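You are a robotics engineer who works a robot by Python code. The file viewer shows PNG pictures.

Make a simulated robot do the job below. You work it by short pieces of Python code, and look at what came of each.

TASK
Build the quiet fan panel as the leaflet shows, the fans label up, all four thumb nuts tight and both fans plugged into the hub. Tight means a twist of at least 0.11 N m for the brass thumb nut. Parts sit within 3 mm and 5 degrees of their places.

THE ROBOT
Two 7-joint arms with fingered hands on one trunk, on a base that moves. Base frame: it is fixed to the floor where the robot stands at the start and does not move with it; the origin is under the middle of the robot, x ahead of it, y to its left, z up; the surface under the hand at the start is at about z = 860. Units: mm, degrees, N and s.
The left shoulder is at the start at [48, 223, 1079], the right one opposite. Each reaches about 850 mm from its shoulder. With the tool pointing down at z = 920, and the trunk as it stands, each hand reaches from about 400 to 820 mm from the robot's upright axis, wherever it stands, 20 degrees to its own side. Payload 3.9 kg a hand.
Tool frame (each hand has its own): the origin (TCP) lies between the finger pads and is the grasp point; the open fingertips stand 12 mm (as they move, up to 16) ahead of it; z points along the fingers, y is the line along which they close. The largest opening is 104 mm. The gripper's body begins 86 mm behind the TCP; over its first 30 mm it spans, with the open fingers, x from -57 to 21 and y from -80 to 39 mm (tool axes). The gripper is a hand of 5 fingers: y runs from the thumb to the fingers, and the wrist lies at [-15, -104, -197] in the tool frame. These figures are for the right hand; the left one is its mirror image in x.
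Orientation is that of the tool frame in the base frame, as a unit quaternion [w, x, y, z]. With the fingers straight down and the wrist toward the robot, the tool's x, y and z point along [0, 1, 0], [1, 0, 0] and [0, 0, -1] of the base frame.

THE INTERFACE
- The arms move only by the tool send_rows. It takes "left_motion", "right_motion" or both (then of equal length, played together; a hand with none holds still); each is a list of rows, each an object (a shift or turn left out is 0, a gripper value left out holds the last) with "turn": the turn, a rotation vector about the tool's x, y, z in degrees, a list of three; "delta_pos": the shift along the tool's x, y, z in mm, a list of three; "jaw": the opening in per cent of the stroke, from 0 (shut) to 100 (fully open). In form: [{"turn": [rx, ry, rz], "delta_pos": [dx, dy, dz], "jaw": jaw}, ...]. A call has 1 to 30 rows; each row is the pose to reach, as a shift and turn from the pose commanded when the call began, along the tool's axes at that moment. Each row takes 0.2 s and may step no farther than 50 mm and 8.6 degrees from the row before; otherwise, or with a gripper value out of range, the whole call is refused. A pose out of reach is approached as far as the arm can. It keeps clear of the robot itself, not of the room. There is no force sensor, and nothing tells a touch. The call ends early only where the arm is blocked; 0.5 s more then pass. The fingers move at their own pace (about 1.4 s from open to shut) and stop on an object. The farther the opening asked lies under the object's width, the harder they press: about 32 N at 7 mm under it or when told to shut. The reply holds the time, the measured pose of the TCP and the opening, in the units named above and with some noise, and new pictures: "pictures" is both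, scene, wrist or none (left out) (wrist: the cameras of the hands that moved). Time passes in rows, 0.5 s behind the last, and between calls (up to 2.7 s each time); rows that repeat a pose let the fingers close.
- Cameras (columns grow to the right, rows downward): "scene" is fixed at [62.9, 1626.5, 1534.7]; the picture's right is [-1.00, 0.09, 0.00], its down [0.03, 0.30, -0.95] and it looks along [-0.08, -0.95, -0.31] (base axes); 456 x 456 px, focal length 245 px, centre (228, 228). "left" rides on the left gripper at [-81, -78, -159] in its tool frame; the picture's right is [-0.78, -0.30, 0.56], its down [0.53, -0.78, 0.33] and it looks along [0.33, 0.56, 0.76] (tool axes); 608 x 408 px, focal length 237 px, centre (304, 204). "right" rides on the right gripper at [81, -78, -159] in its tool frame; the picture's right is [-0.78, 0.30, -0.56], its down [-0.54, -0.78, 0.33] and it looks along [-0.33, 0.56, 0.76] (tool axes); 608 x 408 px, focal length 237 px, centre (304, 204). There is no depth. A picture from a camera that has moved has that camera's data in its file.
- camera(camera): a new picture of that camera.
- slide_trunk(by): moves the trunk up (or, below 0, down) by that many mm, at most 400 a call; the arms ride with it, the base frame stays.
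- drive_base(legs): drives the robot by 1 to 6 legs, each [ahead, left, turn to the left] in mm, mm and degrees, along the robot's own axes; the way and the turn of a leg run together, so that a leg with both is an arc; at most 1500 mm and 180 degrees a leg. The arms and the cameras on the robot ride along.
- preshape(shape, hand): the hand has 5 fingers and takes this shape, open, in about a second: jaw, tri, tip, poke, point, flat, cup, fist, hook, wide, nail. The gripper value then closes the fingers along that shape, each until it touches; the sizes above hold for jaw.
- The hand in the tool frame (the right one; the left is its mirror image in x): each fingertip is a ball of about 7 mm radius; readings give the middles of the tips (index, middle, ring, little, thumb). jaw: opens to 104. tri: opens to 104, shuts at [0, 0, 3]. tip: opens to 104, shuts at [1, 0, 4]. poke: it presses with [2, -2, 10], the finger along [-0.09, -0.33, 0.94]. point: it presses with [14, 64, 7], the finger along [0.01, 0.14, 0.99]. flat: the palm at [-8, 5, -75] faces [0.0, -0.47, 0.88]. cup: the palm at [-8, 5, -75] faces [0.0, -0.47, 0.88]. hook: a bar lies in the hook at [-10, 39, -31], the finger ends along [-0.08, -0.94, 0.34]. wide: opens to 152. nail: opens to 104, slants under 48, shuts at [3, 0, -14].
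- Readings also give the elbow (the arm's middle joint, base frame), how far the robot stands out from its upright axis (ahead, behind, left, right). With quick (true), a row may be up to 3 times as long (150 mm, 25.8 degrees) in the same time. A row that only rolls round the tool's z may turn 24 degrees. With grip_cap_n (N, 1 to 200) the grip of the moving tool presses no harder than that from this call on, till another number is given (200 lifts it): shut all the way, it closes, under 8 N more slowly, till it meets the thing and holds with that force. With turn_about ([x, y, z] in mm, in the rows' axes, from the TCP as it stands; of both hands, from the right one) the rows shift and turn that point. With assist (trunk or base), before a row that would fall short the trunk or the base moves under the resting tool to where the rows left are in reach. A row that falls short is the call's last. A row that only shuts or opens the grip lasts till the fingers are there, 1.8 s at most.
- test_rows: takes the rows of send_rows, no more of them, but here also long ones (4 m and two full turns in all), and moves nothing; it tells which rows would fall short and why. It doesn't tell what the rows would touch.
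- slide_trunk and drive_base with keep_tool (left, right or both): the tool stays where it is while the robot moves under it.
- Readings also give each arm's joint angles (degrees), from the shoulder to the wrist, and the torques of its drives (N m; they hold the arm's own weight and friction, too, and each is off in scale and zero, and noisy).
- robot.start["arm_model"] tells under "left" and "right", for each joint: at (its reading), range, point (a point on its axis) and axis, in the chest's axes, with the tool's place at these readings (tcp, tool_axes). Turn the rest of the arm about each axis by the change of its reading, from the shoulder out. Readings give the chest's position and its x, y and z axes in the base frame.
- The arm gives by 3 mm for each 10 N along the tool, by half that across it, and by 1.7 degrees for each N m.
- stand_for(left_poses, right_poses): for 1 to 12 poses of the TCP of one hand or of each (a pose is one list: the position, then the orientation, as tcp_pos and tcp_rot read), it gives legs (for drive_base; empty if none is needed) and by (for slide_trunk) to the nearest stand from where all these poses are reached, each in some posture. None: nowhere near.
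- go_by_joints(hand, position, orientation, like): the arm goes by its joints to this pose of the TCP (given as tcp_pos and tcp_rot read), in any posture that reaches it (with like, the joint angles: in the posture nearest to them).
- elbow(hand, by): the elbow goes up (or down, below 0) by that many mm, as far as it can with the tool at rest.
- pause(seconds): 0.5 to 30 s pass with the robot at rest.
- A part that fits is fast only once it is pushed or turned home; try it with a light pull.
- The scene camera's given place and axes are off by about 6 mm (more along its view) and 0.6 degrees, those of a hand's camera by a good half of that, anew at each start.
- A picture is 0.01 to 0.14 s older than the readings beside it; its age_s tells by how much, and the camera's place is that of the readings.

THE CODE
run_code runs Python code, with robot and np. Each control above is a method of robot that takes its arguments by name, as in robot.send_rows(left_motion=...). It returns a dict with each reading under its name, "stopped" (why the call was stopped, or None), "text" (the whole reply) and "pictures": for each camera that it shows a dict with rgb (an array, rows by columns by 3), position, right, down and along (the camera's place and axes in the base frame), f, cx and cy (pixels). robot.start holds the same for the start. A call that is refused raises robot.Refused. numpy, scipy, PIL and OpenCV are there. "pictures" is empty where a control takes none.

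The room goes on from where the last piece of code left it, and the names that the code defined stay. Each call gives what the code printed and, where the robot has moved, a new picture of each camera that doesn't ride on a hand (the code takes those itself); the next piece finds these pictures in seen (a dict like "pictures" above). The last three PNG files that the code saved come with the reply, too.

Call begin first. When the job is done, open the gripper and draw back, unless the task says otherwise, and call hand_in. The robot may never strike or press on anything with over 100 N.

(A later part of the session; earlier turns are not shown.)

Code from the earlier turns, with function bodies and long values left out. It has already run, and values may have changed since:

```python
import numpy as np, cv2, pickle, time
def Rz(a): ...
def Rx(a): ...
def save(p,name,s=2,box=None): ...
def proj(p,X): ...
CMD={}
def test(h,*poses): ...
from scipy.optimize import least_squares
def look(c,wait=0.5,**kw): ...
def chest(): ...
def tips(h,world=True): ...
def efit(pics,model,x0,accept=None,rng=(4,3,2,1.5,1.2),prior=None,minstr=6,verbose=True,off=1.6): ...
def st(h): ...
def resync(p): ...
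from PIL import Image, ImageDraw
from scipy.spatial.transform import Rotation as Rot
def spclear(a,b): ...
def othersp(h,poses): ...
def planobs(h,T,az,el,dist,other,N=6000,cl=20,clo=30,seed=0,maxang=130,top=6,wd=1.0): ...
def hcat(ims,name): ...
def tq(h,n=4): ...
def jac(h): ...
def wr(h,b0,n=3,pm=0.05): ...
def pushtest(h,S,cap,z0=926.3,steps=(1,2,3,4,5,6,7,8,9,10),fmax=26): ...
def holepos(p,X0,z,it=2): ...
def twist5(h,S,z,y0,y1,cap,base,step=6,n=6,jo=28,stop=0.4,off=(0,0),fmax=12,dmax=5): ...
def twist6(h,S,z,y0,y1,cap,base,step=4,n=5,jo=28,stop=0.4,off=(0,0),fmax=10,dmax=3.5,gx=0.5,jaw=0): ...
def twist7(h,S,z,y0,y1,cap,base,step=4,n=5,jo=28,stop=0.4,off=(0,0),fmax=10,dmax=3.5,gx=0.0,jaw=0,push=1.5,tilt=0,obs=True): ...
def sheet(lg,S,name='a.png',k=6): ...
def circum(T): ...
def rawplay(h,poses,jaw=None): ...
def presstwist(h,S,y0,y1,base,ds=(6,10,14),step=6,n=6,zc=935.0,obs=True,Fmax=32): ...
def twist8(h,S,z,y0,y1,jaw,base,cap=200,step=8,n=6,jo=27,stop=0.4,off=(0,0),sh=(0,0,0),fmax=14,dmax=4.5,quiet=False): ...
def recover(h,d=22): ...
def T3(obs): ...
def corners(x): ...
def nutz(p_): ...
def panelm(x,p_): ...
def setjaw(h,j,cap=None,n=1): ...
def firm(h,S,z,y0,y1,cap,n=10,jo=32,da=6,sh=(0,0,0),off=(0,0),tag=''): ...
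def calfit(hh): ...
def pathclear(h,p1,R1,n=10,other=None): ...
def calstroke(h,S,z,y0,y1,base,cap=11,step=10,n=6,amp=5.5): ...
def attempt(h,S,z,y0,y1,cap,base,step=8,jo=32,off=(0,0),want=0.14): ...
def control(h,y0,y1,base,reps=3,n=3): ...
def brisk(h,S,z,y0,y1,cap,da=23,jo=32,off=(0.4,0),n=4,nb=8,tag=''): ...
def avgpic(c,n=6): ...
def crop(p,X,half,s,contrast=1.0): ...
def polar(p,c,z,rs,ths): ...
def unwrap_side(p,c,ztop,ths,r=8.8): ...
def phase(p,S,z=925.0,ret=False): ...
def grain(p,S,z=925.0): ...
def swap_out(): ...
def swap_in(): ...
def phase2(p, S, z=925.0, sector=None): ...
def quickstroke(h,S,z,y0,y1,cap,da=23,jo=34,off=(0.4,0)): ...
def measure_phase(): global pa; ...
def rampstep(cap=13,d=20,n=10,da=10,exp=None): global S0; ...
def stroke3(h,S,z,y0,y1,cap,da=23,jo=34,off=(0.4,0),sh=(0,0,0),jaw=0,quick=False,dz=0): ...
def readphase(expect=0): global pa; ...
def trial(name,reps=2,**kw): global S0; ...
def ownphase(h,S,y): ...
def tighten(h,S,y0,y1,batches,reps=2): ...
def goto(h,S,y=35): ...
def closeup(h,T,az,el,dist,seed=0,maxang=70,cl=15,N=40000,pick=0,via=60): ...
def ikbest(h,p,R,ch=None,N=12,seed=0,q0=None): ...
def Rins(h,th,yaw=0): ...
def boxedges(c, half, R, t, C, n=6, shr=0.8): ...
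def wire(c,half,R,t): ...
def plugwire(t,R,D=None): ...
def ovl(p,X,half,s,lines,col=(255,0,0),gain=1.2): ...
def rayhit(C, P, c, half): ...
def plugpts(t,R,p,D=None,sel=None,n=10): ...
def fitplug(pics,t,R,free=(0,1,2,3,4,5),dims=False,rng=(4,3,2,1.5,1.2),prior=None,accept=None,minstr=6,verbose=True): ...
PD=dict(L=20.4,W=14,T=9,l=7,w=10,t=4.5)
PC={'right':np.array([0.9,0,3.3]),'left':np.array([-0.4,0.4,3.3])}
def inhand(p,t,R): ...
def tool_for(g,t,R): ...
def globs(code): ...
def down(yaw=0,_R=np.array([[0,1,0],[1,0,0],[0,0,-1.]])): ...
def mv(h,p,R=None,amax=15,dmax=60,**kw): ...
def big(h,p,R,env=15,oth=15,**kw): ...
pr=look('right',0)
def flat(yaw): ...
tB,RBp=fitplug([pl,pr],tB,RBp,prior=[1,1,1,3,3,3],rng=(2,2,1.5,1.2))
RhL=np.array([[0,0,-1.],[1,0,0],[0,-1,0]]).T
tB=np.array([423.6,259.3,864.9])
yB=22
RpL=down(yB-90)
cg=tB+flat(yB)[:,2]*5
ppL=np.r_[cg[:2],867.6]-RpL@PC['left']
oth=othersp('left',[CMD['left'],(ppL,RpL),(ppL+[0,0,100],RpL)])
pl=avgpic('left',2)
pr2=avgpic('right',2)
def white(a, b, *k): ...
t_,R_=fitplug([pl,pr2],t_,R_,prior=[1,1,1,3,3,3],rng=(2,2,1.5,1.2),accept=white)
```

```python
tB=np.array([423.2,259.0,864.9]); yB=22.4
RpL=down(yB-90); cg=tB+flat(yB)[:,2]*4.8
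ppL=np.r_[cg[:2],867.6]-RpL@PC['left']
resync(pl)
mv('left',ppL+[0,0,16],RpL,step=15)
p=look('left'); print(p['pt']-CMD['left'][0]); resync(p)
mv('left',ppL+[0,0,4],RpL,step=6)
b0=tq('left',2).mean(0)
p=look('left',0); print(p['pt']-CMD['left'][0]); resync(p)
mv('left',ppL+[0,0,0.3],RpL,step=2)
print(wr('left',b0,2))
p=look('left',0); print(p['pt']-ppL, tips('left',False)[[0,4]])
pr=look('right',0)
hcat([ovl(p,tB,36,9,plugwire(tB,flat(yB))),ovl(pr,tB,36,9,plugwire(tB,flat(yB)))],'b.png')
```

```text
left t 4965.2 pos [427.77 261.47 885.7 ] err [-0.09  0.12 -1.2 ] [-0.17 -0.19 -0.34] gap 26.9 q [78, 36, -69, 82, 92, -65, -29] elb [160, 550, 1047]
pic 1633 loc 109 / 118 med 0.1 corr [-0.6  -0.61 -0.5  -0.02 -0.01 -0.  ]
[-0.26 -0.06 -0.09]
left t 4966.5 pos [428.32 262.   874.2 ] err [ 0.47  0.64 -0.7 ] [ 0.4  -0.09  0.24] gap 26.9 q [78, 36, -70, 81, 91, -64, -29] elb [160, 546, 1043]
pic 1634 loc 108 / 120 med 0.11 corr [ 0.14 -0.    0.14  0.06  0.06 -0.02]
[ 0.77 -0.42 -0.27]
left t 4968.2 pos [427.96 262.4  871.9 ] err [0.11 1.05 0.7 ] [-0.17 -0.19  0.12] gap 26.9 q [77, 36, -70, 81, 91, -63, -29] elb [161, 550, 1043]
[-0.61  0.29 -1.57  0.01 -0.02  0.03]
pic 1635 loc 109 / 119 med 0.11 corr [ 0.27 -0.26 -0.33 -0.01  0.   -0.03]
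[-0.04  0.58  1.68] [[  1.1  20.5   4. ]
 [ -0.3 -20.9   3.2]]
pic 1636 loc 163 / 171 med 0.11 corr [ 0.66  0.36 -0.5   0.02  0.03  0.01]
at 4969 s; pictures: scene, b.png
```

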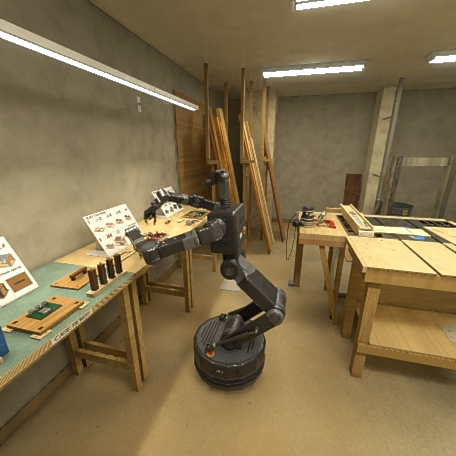

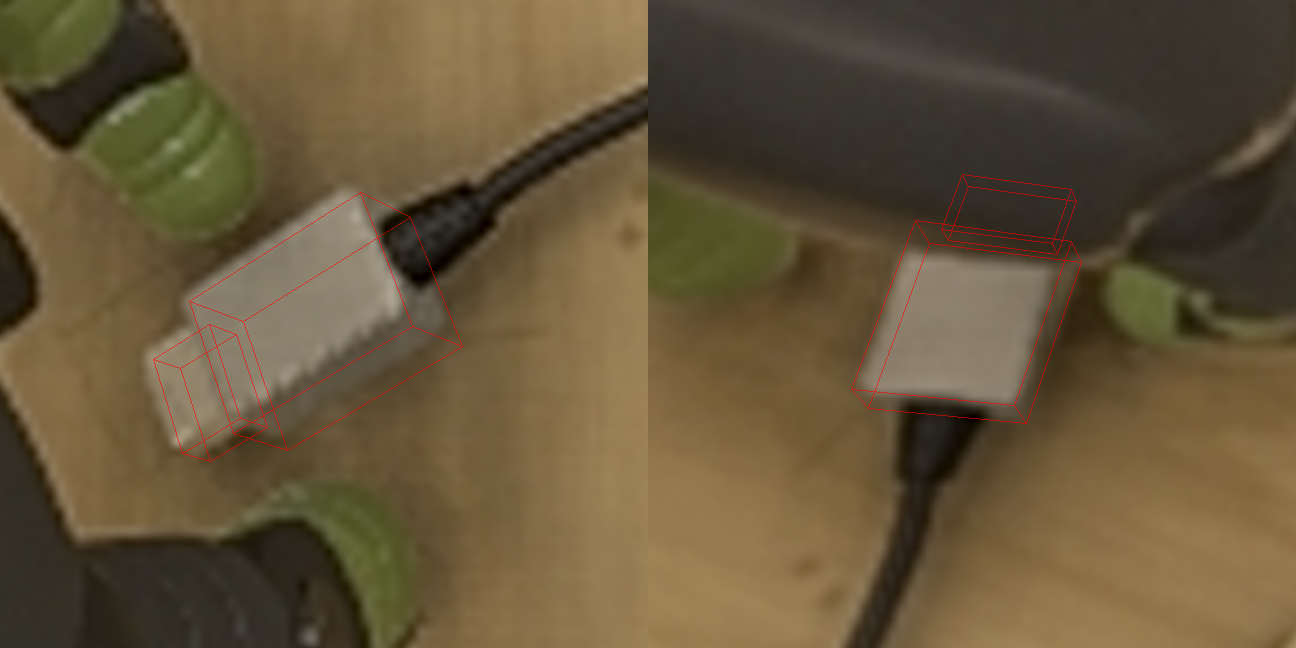

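```python
setjaw('left',0,cap=6,n=1); st('left'); print(tips('left',False)[[0,4]])
p1=look('left')
mv('left',CMD['left'][0]+[0,0,14],step=4)
p=look('left'); print(tips('left',False)[[0,4]])
g0=(RpL.T@(tB+[0,0,0.8]-p1['pt']),RpL.T@flat(yB))
t_,R_=p['pt']+p['Rt']@g0[0],p['Rt']@g0[1]
hcat([ovl(p1,tB,36,9,plugwire(tB+[0,0,0.8],flat(yB))),ovl(p,t_,36,9,plugwire(t_,R_))],'b.png')
```

```text
left t 4970.1 pos [425.97 261.46 874.2 ] err [-1.89  0.11  3.  ] [-0.17 -0.19  0.12] gap 2.8 q [77, 36, -70, 81, 92, -63, -29] elb [159, 550, 1045]
[[ -0.9  11.5   5.5]
 [  0.3 -14.    4.1]]
pic 1637 loc 105 / 116 med 0.11 corr [ 0.12  0.21  0.17  0.02 -0.   -0.04]
left t 4971.9 pos [427.73 261.88 883.1 ] err [-0.13  0.53 -2.1 ] [-0.21 -0.08  0.24] gap 8.0 q [78, 36, -70, 81, 92, -64, -28] elb [163, 551, 1047]
pic 1638 loc 113 / 121 med 0.12 corr [-0.5  -0.7  -0.96  0.04  0.    0.02]
[[ -1.2  12.2   3.1]
 [ -0.5 -12.5   2.9]]
at 4972 s; pictures: scene, b.png
```

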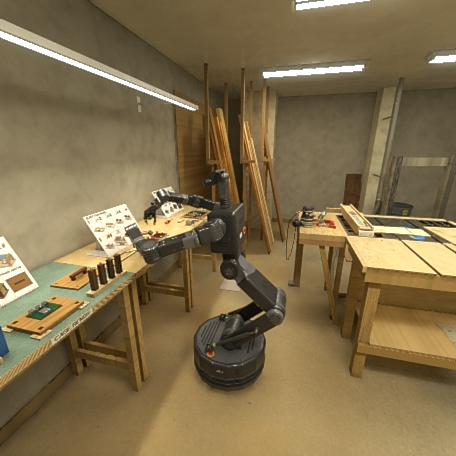

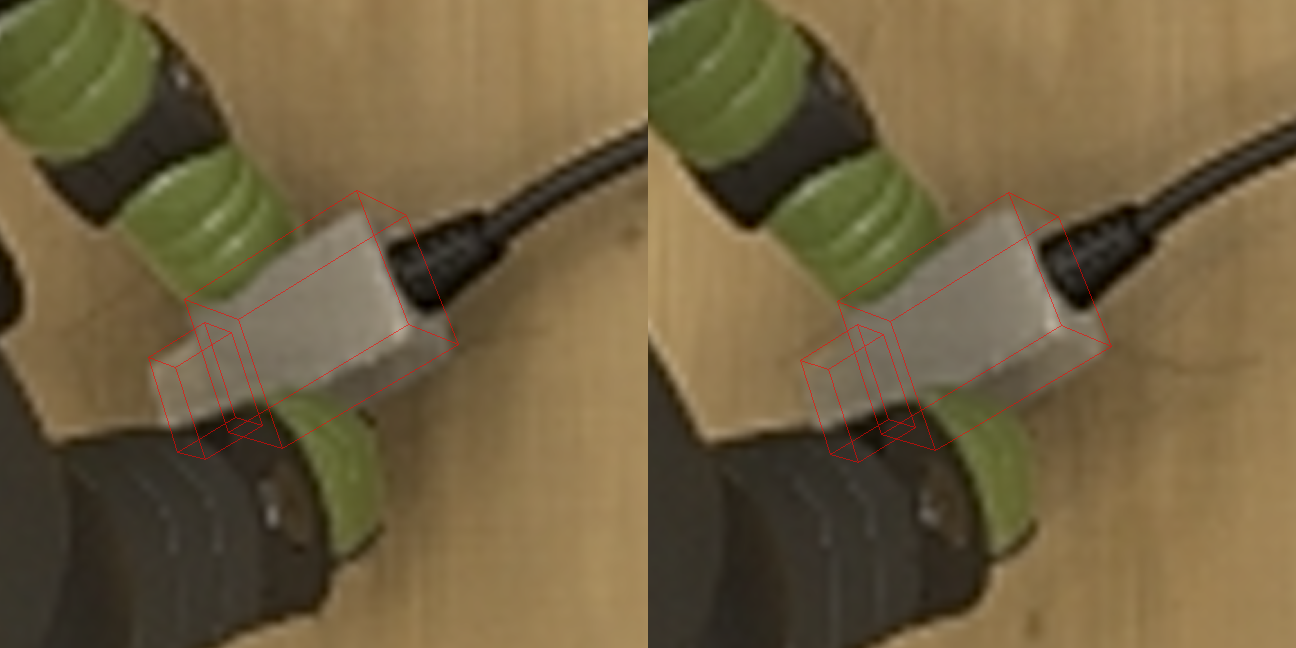

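```python
resync(p); resync(pr)
TH=40; RR=Rins('right',TH)
big('right',[390,-20,1080],RR)
mv('left',CMD['left'][0]+[0,-5,40],step=12)
big('left',[405,225,975],down(-25),step=15,astep=5)
p=look('left'); hcat([crop(p,p['pt'],60,5)],'c.png')
pH=np.array([400,140,1005.])
print(test('left',([400,175,1005],Rx(-45)@down(0)),(pH,RhL)))
big('left',[400,175,1005],Rx(-45)@down(0),step=15,astep=5)
big('left',pH,RhL,step=15,astep=5)
pl=look('left'); pr=look('right',0); save(pl,'a.png'); save(pr,'b.png')
```

```text
path env 94 other 111 ok True
right t 4976.4 pos [ 388.56  -19.37 1079.  ] err [-1.44  0.63 -1.  ] [-0.21  0.08  0.32] gap 39.4 q [97, 57, -69, 109, 95, -59, -50] elb [86, -339, 1134]
left t 4977.9 pos [428.18 255.66 924.8 ] err [ 0.27 -0.77  0.48] [ 0.04 -0.1   0.06] gap 8.0 q [82, 36, -68, 82, 93, -68, -26] elb [168, 544, 1062]
path env 31 other 115 ok True
left t 4980.2 pos [405.26 225.08 973.9 ] err [ 0.26  0.08 -1.1 ] [0.09 0.24 0.03] gap 5.6 q [89, 35, -73, 101, 64, -76, 40] elb [176, 541, 1101]
pic 1639 loc 167 / 173 med 0.09 corr [ 0.34 -0.23  0.26  0.04 -0.   -0.01]
every row is in reach
left fingertips at the last pose, as now bent (base frame): [[431.0, -13.0, 1005.0], [441.0, 51.0, 997.0], [441.0, 57.0, 980.0], [443.0, 63.0, 968.0], [409.0, -4.0, 1005.0]]
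path env 61 other 115 ok True
left t 4983.4 pos [ 399.83  174.79 1005.8 ] err [-0.17 -0.21  0.8 ] [ 0.19  0.27 -0.29] gap 5.0 q [75, 40, -61, 108, 61, -57, 80] elb [145, 570, 1040]
path env 46 other 123 ok True
left t 4985.7 pos [ 399.66  140.46 1005.2 ] err [-0.34  0.46  0.2 ] [ 0.23  0.04 -0.28] gap 5.0 q [51, 39, -54, 104, 66, -11, 82] elb [94, 565, 942]
pic 1640 loc 89 / 93 med 0.1 corr [-0.44 -0.39  0.78 -0.   -0.03 -0.03]
pic 1641 loc 58 / 65 med 0.12 corr [ 0.07  1.   -0.47 -0.02 -0.02 -0.09]
at 4986 s; pictures: scene, c.png, a.png, b.png
```

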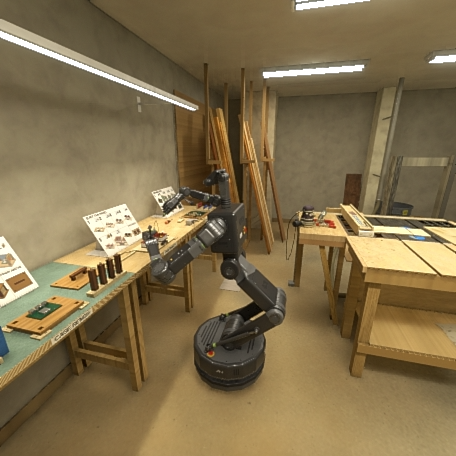

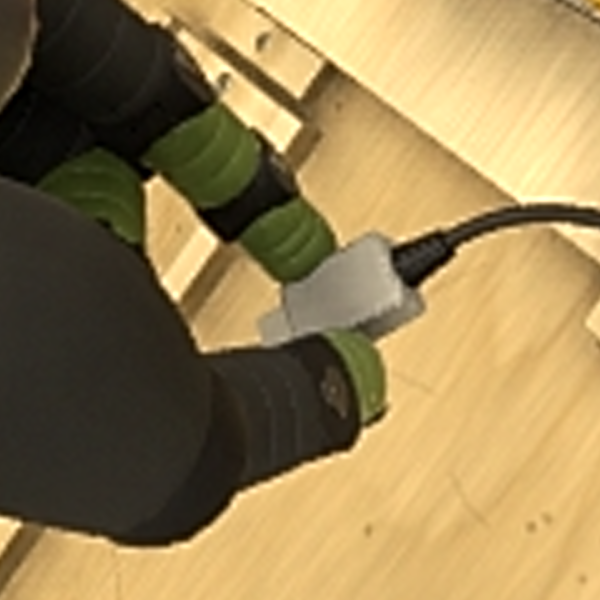

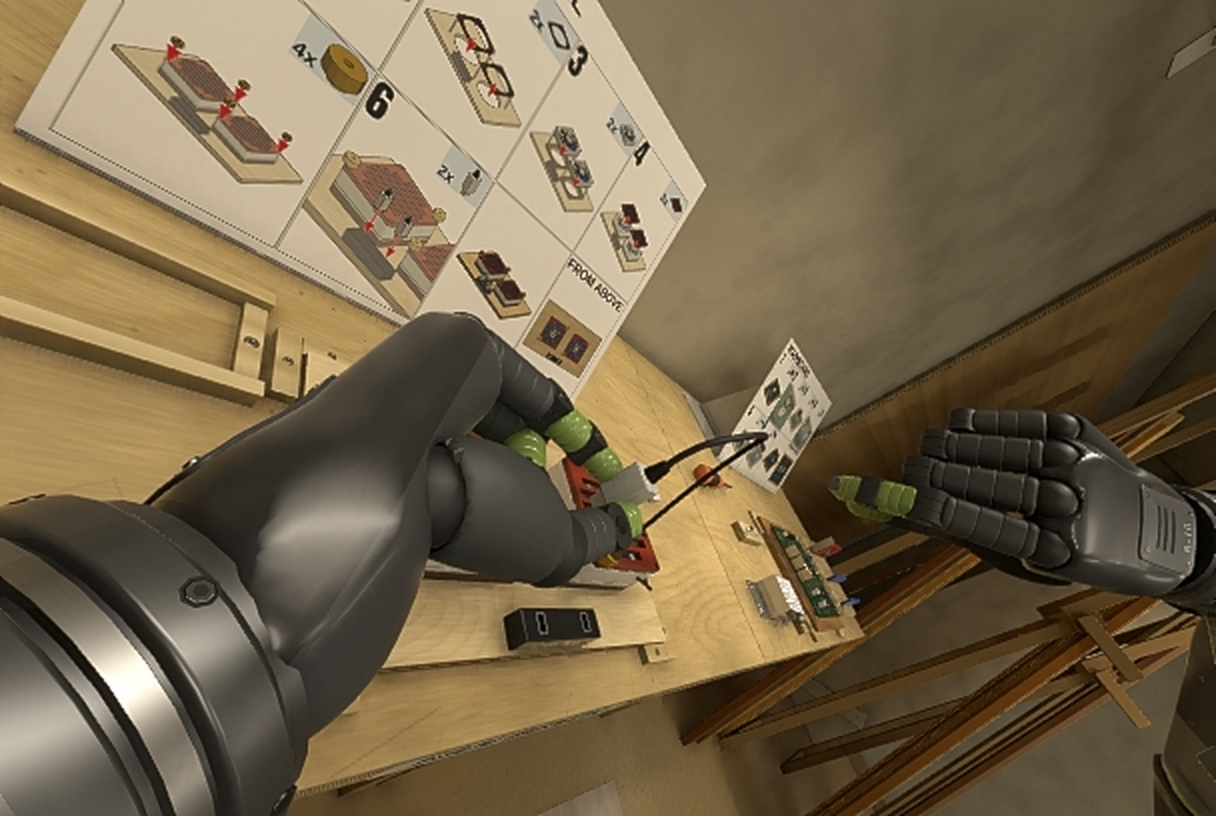

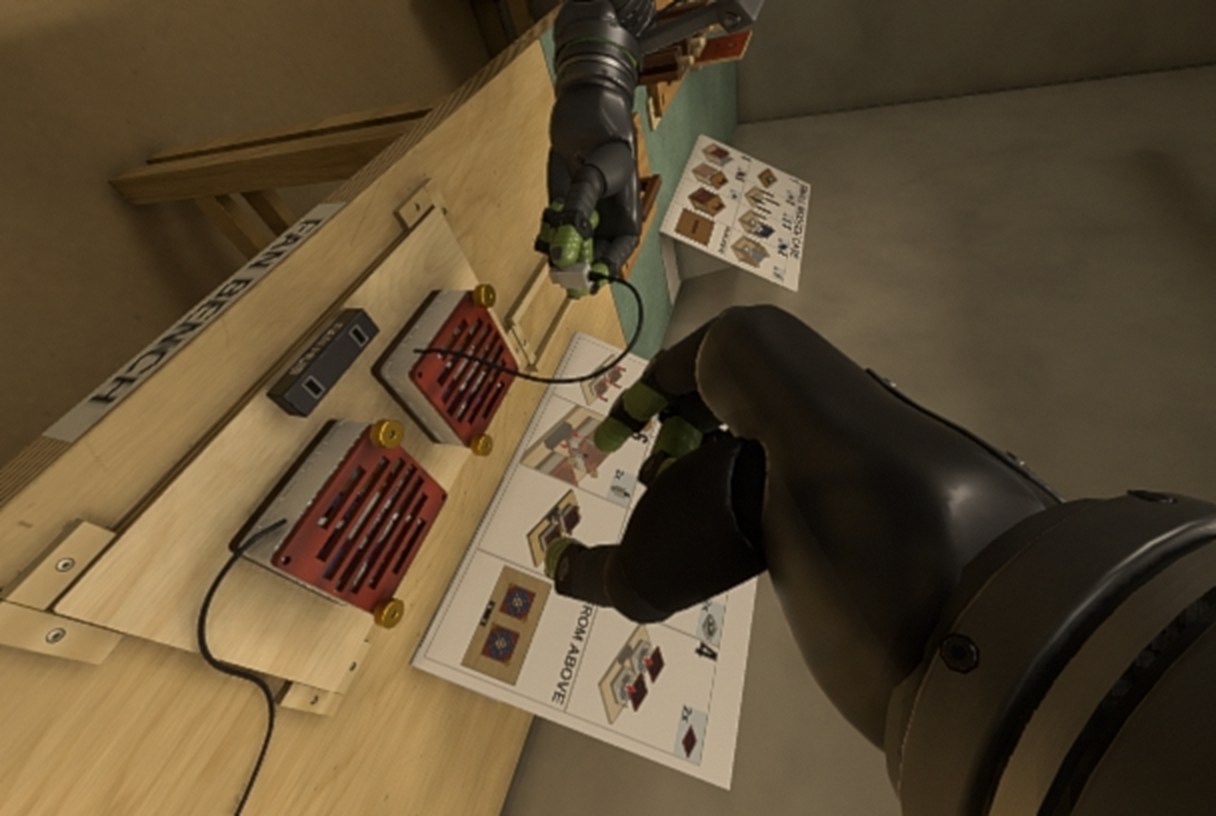

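```python
t0_,R0_=pl['pt']+pl['Rt']@g0[0],pl['Rt']@g0[1]
print(t0_,R0_.round(2),tips('left')[[0,4]])
hcat([ovl(pl,t0_,36,9,plugwire(t0_,R0_)),ovl(pr,t0_,27,12,plugwire(t0_,R0_))],'b.png')
```

```text
[ 400.88  132.98 1009.93] [[-1.  0. -0.]
 [ 0.  1.  0.]
 [ 0.  0. -1.]] [[ 410.52  135.94 1006.56]
 [ 386.92  136.88 1005.14]]
at 4986 s; pictures: b.png
```

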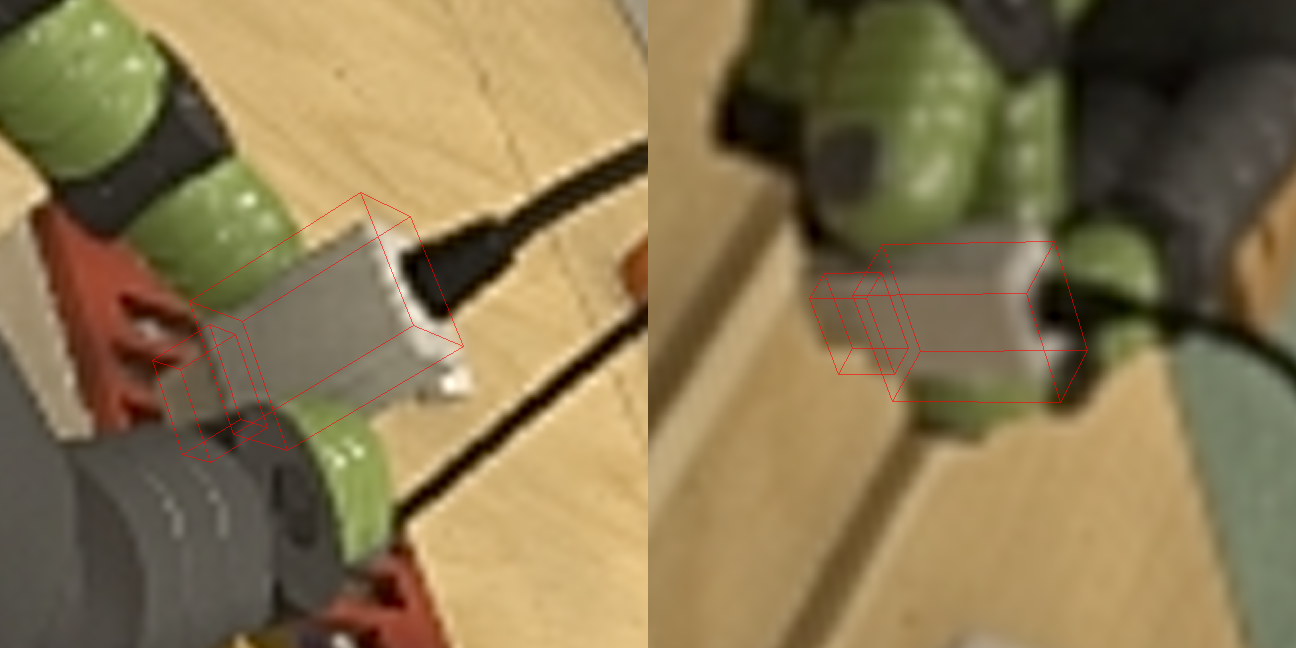

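```python
def chain(P,n=5):
    P=np.array(P,float); return np.concatenate([[a+(b-a)*t for t in np.linspace(0,1,n,endpoint=False)] for a,b in zip(P[:-1],P[1:])]+[P[-1:]])
def fingers(h,p,R,g):
    e=g/2
    ch=dict(index=[[0.5,e+7,4,7.5],[2,e*0.9+17.5,-8,8.5],[4,e*0.6+28,-28,9.5],[5,42,-72,12]],
        thumb=[[0,-e-7,3,8],[0,-e*0.9-13.5,-14,11.5],[0,-e*0.5-24,-45,15],[0,-28,-70,25]],
        mid=[[-10,-3,-47,7],[-10,8,-33,8],[-11,32,-35,9.5],[-11,42,-75,11]],
        ring=[[-25,-7,-55,7],[-26,4,-40,8],[-28,28,-40,9.5],[-28,40,-78,11]],
        little=[[-36,-8,-62,7],[-39,0,-50,8],[-43,20,-48,9],[-45,34,-82,11]],
        body=[[-15,10,-95,40],[-15,-45,-135,42],[-15,-104,-197,50]],cam=[[85,-85,-172,32],[45,-90,-175,30]])
    out={}
    for k,v in ch.items():
        s=chain(v)
        if h=='left': s[:,0]*=-1
        out[k]=np.c_[p+s[:,:3]@R.T,s[:,3]]
    return out
def fclear(A,B,top=3):
    L=sorted((round(float(spclear(a,b)),1),ka,kb) for ka,a in A.items() for kb,b in B.items()); return L[:top]
FL=fingers('left',pl['pt'],pl['Rt'],11)
tP=t0_+[-2,1,0]
for th in (30,40,50,60):
    R_=Rins('right',th); c=tP+[0,0,3.5]
    print(th,[ (g,d,fclear(fingers('right',c-R_@(PC['right']+[0,0,d]),R_,g),FL,2)) for g,d in ((7,0),(19,0),(19,10),(19,20))])
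```

```text
30 [(7, 0, [(-0.3, 'index', 'thumb'), (2.5, 'index', 'index')]), (19, 0, [(0.1, 'index', 'thumb'), (5.5, 'index', 'index')]), (19, 10, [(2.6, 'index', 'thumb'), (11.9, 'thumb', 'thumb')]), (19, 20, [(8.4, 'index', 'thumb'), (17.6, 'thumb', 'thumb')])]
40 [(7, 0, [(-1.1, 'index', 'thumb'), (2.5, 'index', 'index')]), (19, 0, [(-0.9, 'index', 'thumb'), (5.5, 'index', 'index')]), (19, 10, [(1.1, 'index', 'thumb'), (10.9, 'thumb', 'thumb')]), (19, 20, [(5.9, 'index', 'thumb'), (16.0, 'thumb', 'thumb')])]
50 [(7, 0, [(-2.7, 'index', 'thumb'), (2.5, 'index', 'index')]), (19, 0, [(-2.6, 'index', 'thumb'), (5.5, 'index', 'index')]), (19, 10, [(-0.5, 'index', 'thumb'), (9.9, 'thumb', 'thumb')]), (19, 20, [(3.2, 'index', 'thumb'), (14.4, 'thumb', 'thumb')])]
60 [(7, 0, [(-4.7, 'index', 'thumb'), (2.6, 'index', 'index')]), (19, 0, [(-4.8, 'index', 'thumb'), (5.6, 'index', 'index')]), (19, 10, [(-2.8, 'index', 'thumb'), (8.9, 'thumb', 'thumb')]), (19, 20, [(0.4, 'index', 'thumb'), (12.7, 'thumb', 'thumb')])]
at 4986 s; pictures: none, as the robot has not moved
```

```python
resync(pl); resync(pr)
setjaw('right',20,cap=10)
RR=Rins('right',40); c=tP+[0,0,4.5]
def rp(d,R_=None,c_=None):
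    R_=RR if R_ is None else R_; c_=c if c_ is None else c_
    return c_-R_@(PC['right']+[0,0,d])
for d in (100,40): print(fclear(fingers('right',rp(d),RR,20),FL,2))
print(test('right',(rp(100)+[0,-100,0],RR),(rp(100),RR),(rp(0),RR)))
big('right',rp(100)+[0,-100,0],RR); big('right',rp(100),RR,oth=5)
mv('right',rp(42),RR,step=15)
pl=avgpic('left',2); pr=avgpic('right',2); print(pl['nloc'],pr['nloc'])
def sv(p,name): save(dict(p,rgb=np.clip(p['rgb'],0,255).astype(np.uint8)),name)
sv(pl,'a.png'); sv(pr,'b.png')
hcat([ovl(pl,tP,36,9,plugwire(tP,R0_)),ovl(pr,tP,36,9,plugwire(tP,R0_))],'c.png')
```

```text
[(77.1, 'index', 'thumb'), (86.3, 'thumb', 'thumb')]
[(22.2, 'index', 'thumb'), (32.2, 'thumb', 'thumb')]
every row is in reach
right fingertips at the last pose, as now bent (base frame): [[428.0, 3.0, 1014.0], [396.0, -5.0, 1060.0], [402.0, -12.0, 1076.0], [405.0, -14.0, 1088.0], [416.0, -27.0, 1015.0]]
path env 135 other 113 ok True
right t 4989.1 pos [ 332.65   33.07 1092.5 ] err [-0.52 -0.92 -1.64] [-0.18  0.04 -0.41] gap 19.4 q [100, 54, -69, 120, 88, -61, -32] elb [100, -330, 1147]
path env 159 other 71 ok True
right t 4990.4 pos [ 333.26  134.6  1093.2 ] err [ 0.09  0.62 -0.94] [-0.14  0.2  -0.26] gap 19.4 q [103, 36, -73, 117, 76, -63, -17] elb [164, -255, 1169]
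right t 4991.6 pos [ 372.33  134.56 1048.4 ] err [ 1.88  0.58 -1.31] [-0.14  0.2  -0.26] gap 19.4 q [98, 36, -77, 112, 72, -57, -22] elb [171, -252, 1144]
87 44
at 4994 s; pictures: scene, a.png, b.png, c.png
```

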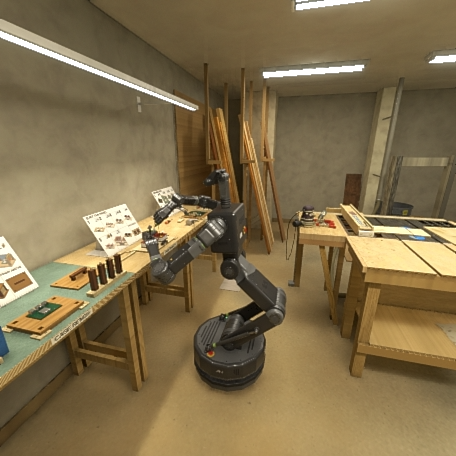

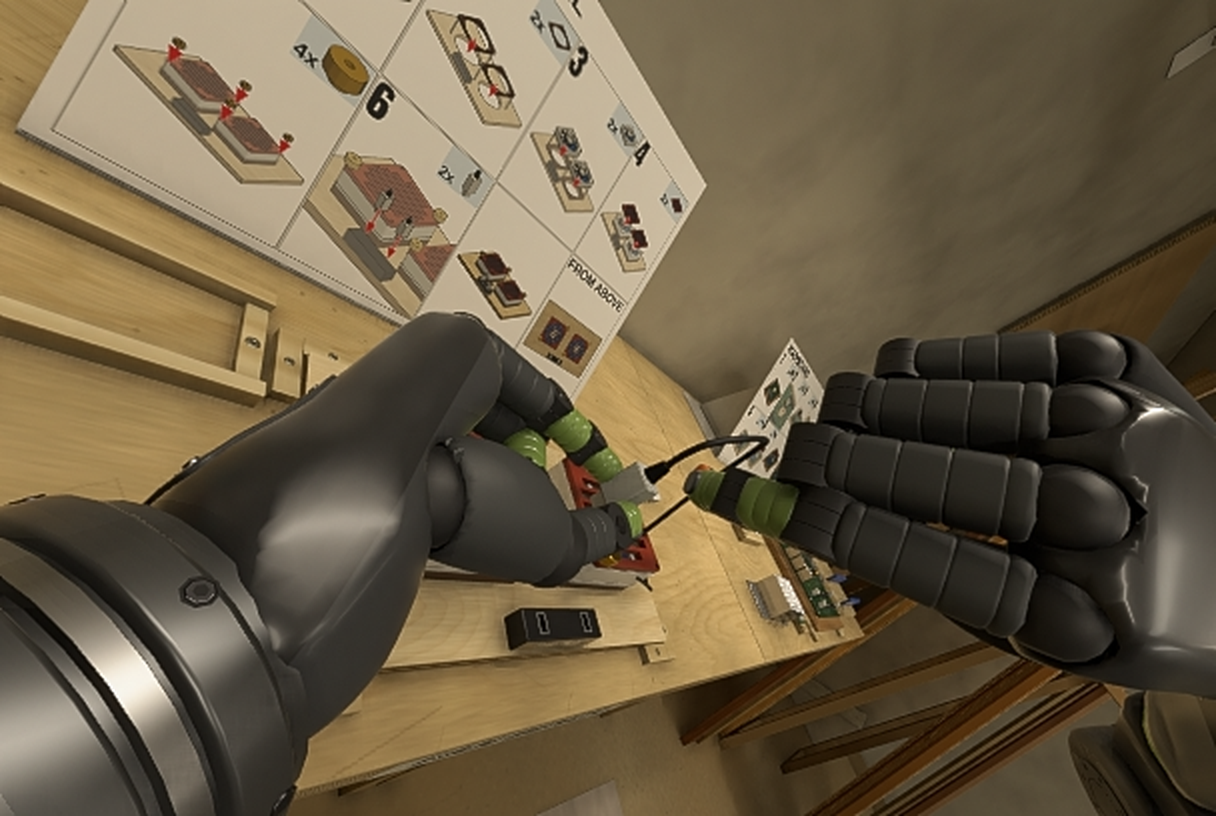

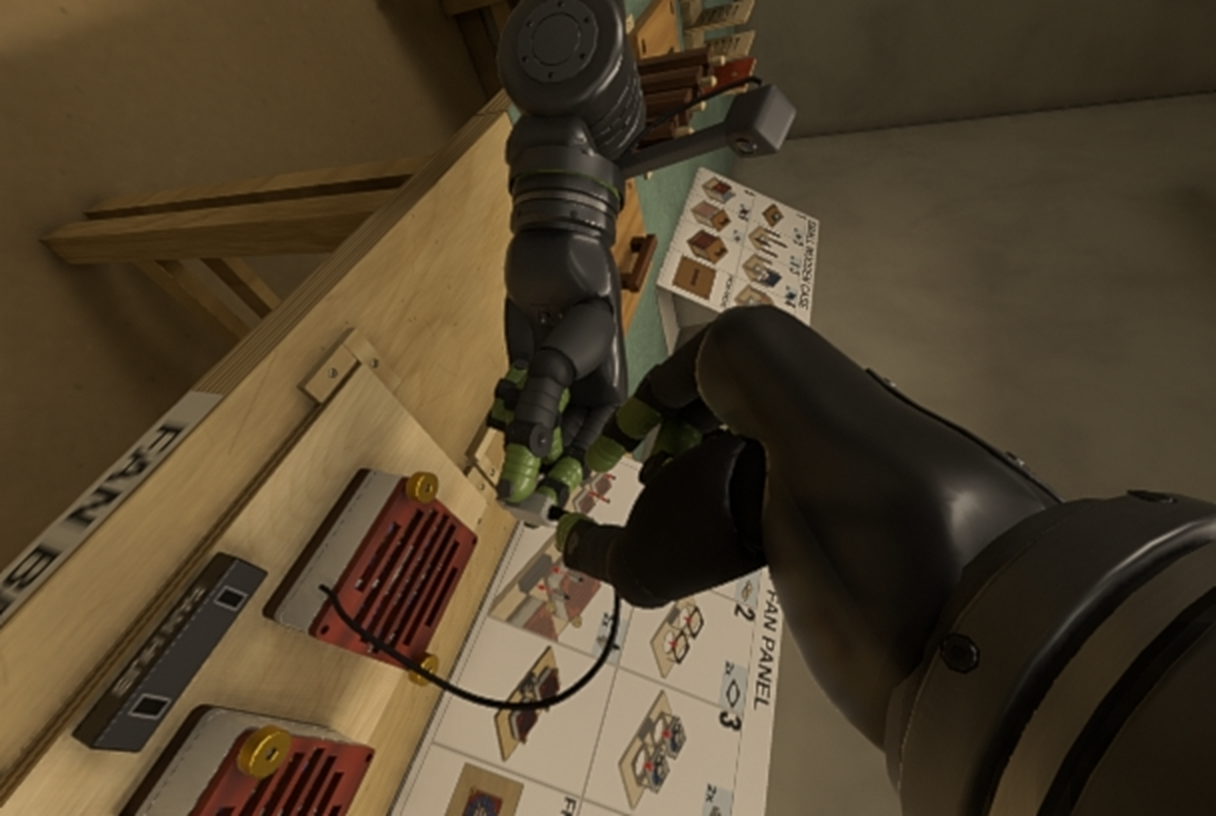

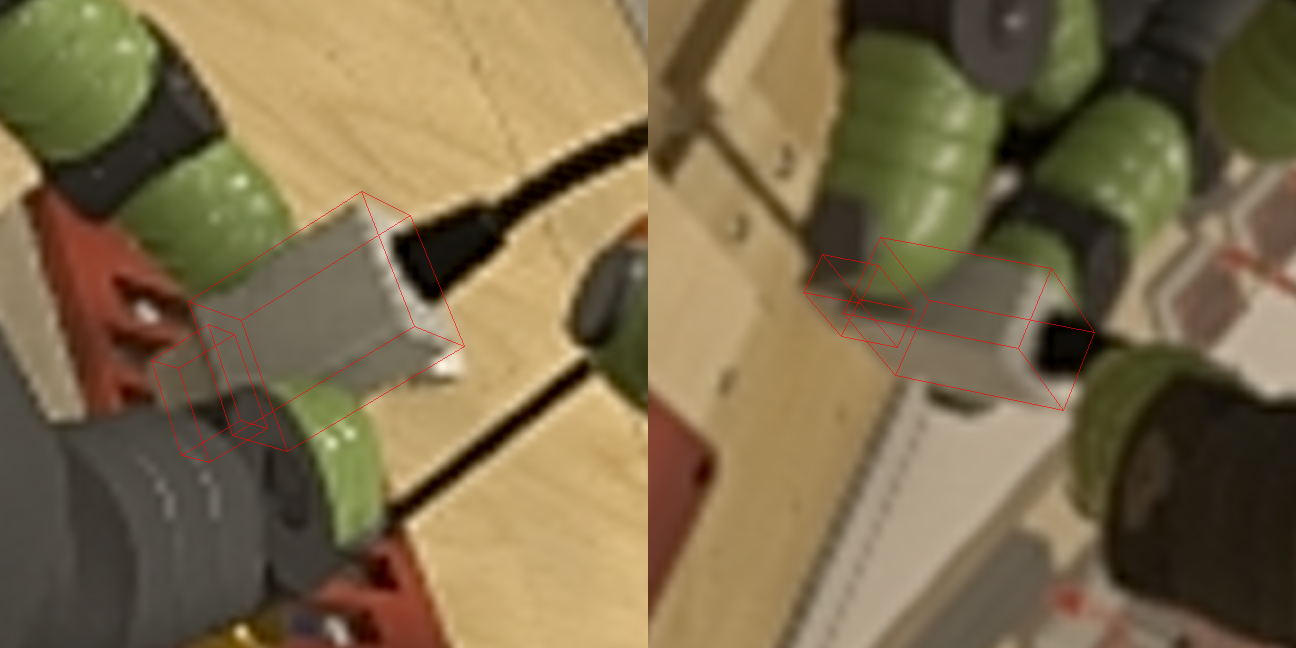

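```python
def plugpts2(t,R,p,D=None,sel=None,n=10,occ=None):
    D=D or PD; C=R.T@(p['position']-t)
    B=[(np.zeros(3),np.array([D['W'],D['T'],D['L']])/2,1.0),(np.array([0,0,D['L']/2+D['l']/2]),np.array([D['w'],D['t'],D['l']])/2,0.35)]
    X=[];T=[];K=[];G=[]
    for ib,(c,half,r) in enumerate(B):
        for a in range(3):
            b,d=(a+1)%3,(a+2)%3
            for sb in(-1,1):
                for sd in(-1,1):
                    v=np.zeros((n,3)); v[:,a]=np.linspace(-1,1,n)*(half[a]-r-0.6); v[:,b]=sb*(half[b]-r); v[:,d]=sd*(half[d]-r); v+=c
                    e=np.zeros(3); e[a]=1; o=np.zeros(3); o[b]=sb; o[d]=sd
                    nn=np.cross(v-C,e); nn/=np.linalg.norm(nn,axis=1,keepdims=True); nn*=np.sign(nn@o)[:,None]
                    k=(nn[:,b]*sb>0)&(nn[:,d]*sd>0)
                    w=(C-v)/np.linalg.norm(C-v,axis=1,keepdims=True); ki=(w[:,b]*sb>0.2)&(w[:,d]*sd>0.2)
                    if ib==1 and ((b==2 and sb<0) or (d==2 and sd<0)): k[:]=False; ki[:]=False
                    X+= [v+r*nn,v+r*o/np.sqrt(2)]; T+=[np.tile(e,(n,1))]*2; K+=[k,ki]; G+=[np.full(n,ib),np.full(n,ib+2)]
    X=np.concatenate(X);T=np.concatenate(T);K=np.concatenate(K);G=np.concatenate(G)
    if sel is None:
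        K&=~((G==0)&np.isfinite(rayhit(C,X,B[1][0],B[1][1]+0.6)))
        K&=~((G==2)&(rayhit(C,X,B[1][0],B[1][1]+0.6)<1))
        K&=~((G==1)&np.isfinite(rayhit(C,X,B[0][0],B[0][1]+0.3)))
        K&=~((G==3)&(rayhit(C,X,B[0][0],B[0][1]+0.3)<1))
        hr=rayhit(C,X,np.array([0,0,-D['L']/2-5]),np.array([3.5,3.5,5.0]))
        K&=~np.where(G<2,np.isfinite(hr),hr<1)
        if occ is not None:
            W=t+X@R.T; C0=p['position']; dv=W-C0; L=np.linalg.norm(dv,axis=1); dv/=L[:,None]
            s=(occ[None,:,:3]-C0)[0]@dv.T  # spheres x points
            s=np.clip(s,0,L[None]-2.5); dist=np.linalg.norm(C0+s[...,None]*dv[None]-occ[:,None,:3],axis=2)
            K&=~(dist<occ[:,3:4]+0.5).any(0)
        return K
    return t+X[sel]@R.T,T[sel]@R.T
def grey(a):
    mx=a.max(-1); return ((mx-a.min(-1))/(mx+1)<0.33)&(mx>45)&(a[...,0]>=a[...,1]-3)
def accp(a,b,*k): return grey(a)|grey(b)
def fitp(pics,t,R,occ=None,prior=(2,2,2,8,8,8),rngs=((4,3),(2.5,2),(1.5,1.2)),minstr=6,verbose=False,Rp_=None):
    t0=np.array(t,float); R0=R.copy(); x=np.zeros(6)
    def un(x): return t0+x[:3],Rot.from_rotvec(np.radians(x[3:])).as_matrix()@R0
    for rr in rngs:
        SEL={id(p):plugpts2(*un(x),p,occ=occ) for p in pics}; xs=x.copy()
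        def model(y,p): return plugpts2(*un(xs+y),p,None,SEL[id(p)])
        x=xs+efit(pics,model,np.zeros(6),accp,rng=rr,prior=list(prior),minstr=minstr,verbose=verbose or rr is rngs[-1])
    return un(x)
def ovp(p,t,R,half=36,s=9,occ=None,extra=()):
    I=ovl(p,t,half,s,plugwire(t,R)+list(extra)); d=ImageDraw.Draw(I); u,v=proj(p,t)
    for q in efit.O:
        if q[0] is p:
            for a in q[2][q[1]]:
                a=(a-[u-half,v-half])*s; d.ellipse([a[0]-1.5,a[1]-1.5,a[0]+1.5,a[1]+1.5],fill=(0,255,255))
    return I
def occl(*L): return np.concatenate([v for f in L for k,v in f.items() if k in('index','thumb','mid')])
oc=occl(fingers('left',pl['pt'],pl['Rt'],10),fingers('right',pr['pt'],pr['Rt'],19))
ims=[]
for yw in (0,12):
    t_,R_=fitp([pl,pr],tP,Rz(yw)@R0_,oc); print(t_,np.degrees(Rot.from_matrix(R_@R0_.T).as_rotvec()))
hcat([ovp(pl,t_,R_),ovp(pr,t_,R_)],'c.png')
```

```text
fit [-0.2  -0.12 -0.25 -0.81  3.07  0.42] n [39, 36] med 0.3 inl 0.73 sd [0.14 0.13 0.1  0.74 0.89 0.95]
[ 398.2   132.92 1010.38] [-1.8  11.65 -0.92]
fit [ 0.25 -0.17  0.99 -0.89  2.13  0.3 ] n [12, 23] med 0.1 inl 0.88 sd [0.2  0.1  0.39 1.   1.35 0.88]
[ 397.33  135.5  1010.36] [ 3.7  21.78 17.03]
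at 4994 s; pictures: c.png
```

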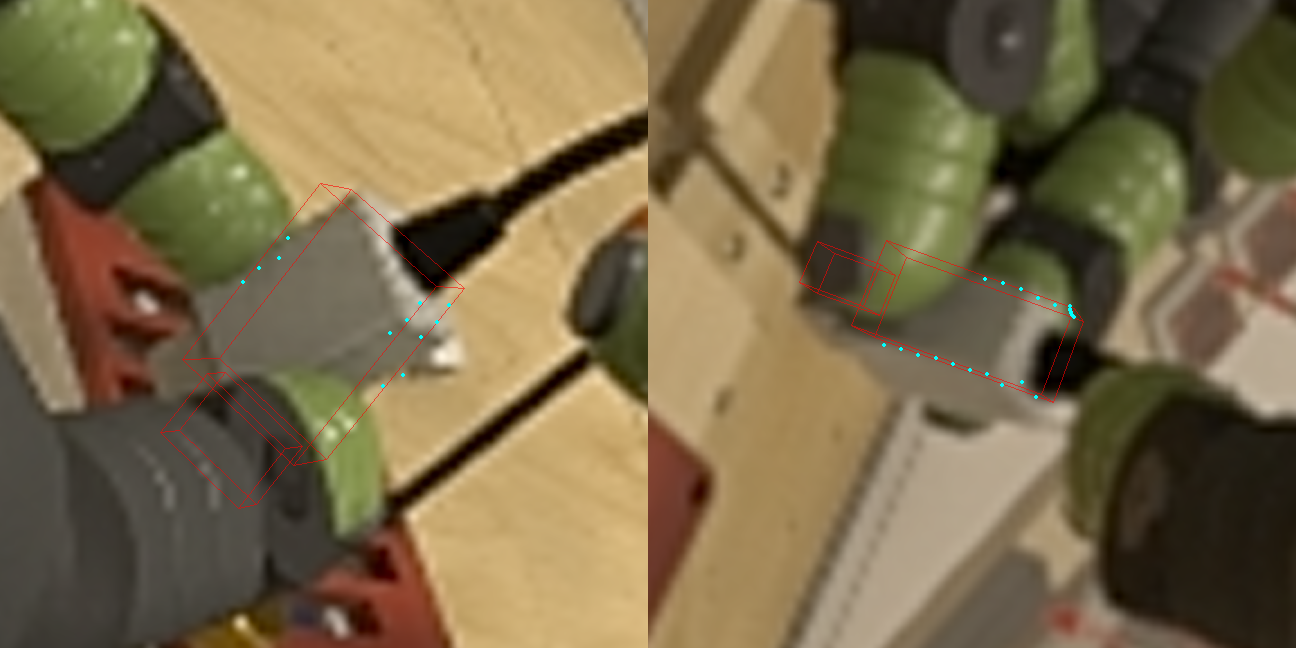

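```python
hcat([ovl(pl,tP,24,14,[],gain=1.3),ovl(pr,tP,24,14,[],gain=1.5)],'c.png')
```

```text
at 4994 s; pictures: c.png
```

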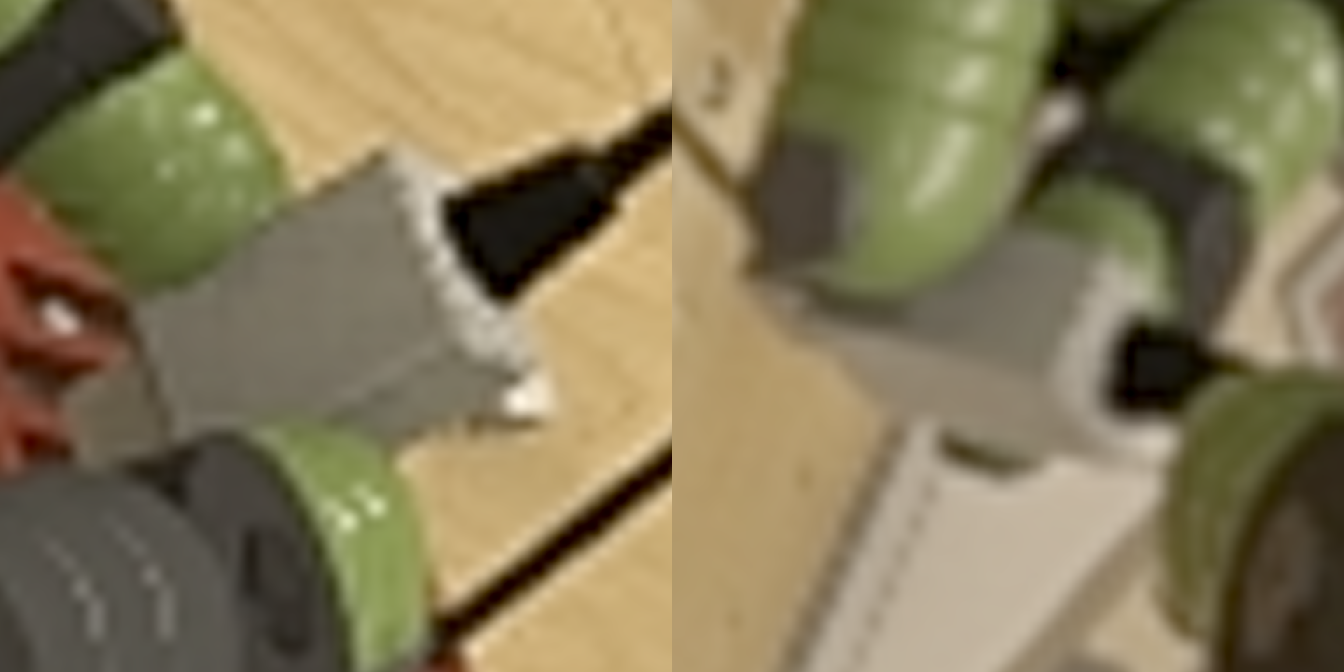

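```python
def pnp(obs,t,R,prior=(3,3,3,12,12,12)):
    # obs: (pic, crop centre, half, s, x, y, model point)
    def un(x): return np.array(t)+x[:3],Rot.from_rotvec(np.radians(x[3:])).as_matrix()@R
    def f(x):
        t_,R_=un(x); r=[]
        for p,c,half,s,u,v,m in obs: r+=list(proj(p,t_+R_@np.array(m,float))-(proj(p,np.array(c,float))-half+np.array([u,v])/s))
        return np.r_[r,0.5*x/np.array(prior)]
    s_=least_squares(f,np.zeros(6)); print('pnp',s_.x,'res',f(s_.x)[:-6].round(1)); return un(s_.x)
a,b,l=6.6,4.1,9.8
O_=[(pl,tP,24,14,392,148,(-a,b,-l)),(pl,tP,24,14,452,345,(a,b,-l)),(pl,tP,24,14,135,305,(-a,b,l)),(pl,tP,24,14,65,395,(-5,2.2,17)),
    (pr,tP,24,14,428,248,(a,b,-l)),(pr,tP,24,14,380,372,(a,-b,-l)),(pr,tP,24,14,433,460,(-a,-b,-l)),(pr,tP,24,14,213,418,(-a,-b,l))]
t1,R1=pnp(O_,tP,R0_); print(t1)
t_,R_=fitp([pl,pr],t1,R1,oc,prior=(0.5,0.5,0.5,2,2,2),rngs=((1.5,1.2),)); print(t_,np.degrees(Rot.from_matrix(R_@R0_.T).as_rotvec()))
hcat([ovp(pl,t_,R_,24,14),ovp(pr,t_,R_,24,14)],'c.png')
```

```text
pnp [ 0.02 -0.5  -1.32  0.69 -1.98 -4.65] res [-0.1  0.6  0.   0.5 -0.4  0.1 -0.3 -0.3  0.5  0.6  0.2 -0.6  1.2  0.7 -0.7  0. ]
[ 398.9   133.48 1008.61]
fit [ 0.15 -0.46  0.5  -0.48  0.33  2.18] n [42, 40] med 0.15 inl 0.83 sd [0.1  0.11 0.08 0.71 0.52 0.72]
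[ 399.05  133.03 1009.11] [ 0.24 -1.66 -2.46]
at 4994 s; pictures: c.png
```

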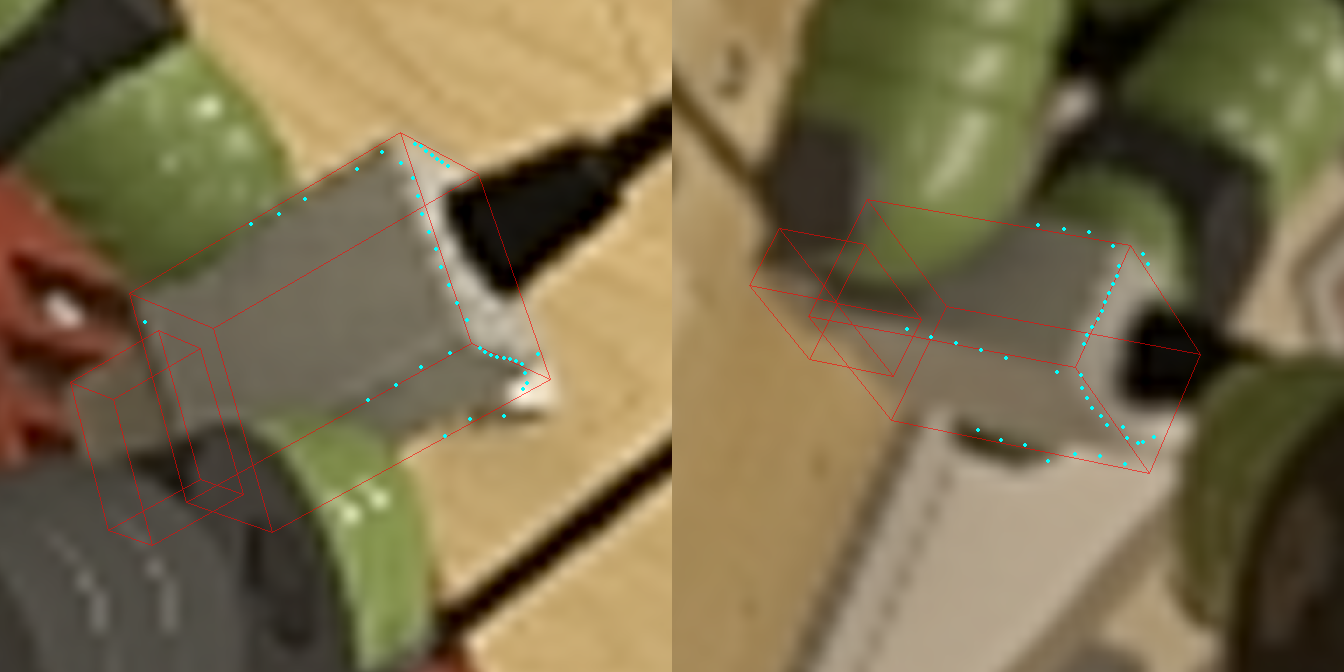

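```python
tP,RP=t_,R_; gL=inhand(pl,tP,RP)
resync(pr)
RR=Rz(-7)@Rins('right',40); c=tP-RP[:,2]*4.3
PC['right']=np.array([0.9,-0.4,3.5])
FL=fingers('left',pl['pt'],pl['Rt'],10)
print([(g,d,fclear(fingers('right',rp(d),RR,g),FL,2)) for g,d in ((7,0),(19,0),(19,10))])
mv('right',rp(14),RR,step=8)
pr=look('right'); print(pr['pt']-CMD['right'][0]); resync(pr); pl=look('left',0)
I1=[ovl(pl,tP,40,8,plugwire(tP,RP)),ovl(pr,tP,40,8,plugwire(tP,RP))]
hcat(I1,'b.png')
```

```text
[(7, 0, [(0.2, 'index', 'thumb'), (0.9, 'index', 'index')]), (19, 0, [(0.9, 'index', 'thumb'), (3.2, 'index', 'index')]), (19, 10, [(2.3, 'index', 'thumb'), (11.1, 'thumb', 'thumb')])]
right t 4995.3 pos [ 387.28  132.66 1027.3 ] err [-1.22 -2.03 -0.1 ] [-0.07 -0.04  0.15] gap 19.4 q [96, 34, -79, 111, 63, -58, -13] elb [176, -242, 1132]
pic 1646 loc 52 / 59 med 0.11 corr [-0.82  0.19  0.58  0.08  0.01 -0.01]
[-0.79 -0.37  0.05]
pic 1647 loc 89 / 94 med 0.1 corr [ 0.57 -0.58 -0.02 -0.03 -0.01 -0.02]
at 4996 s; pictures: scene, b.png
```

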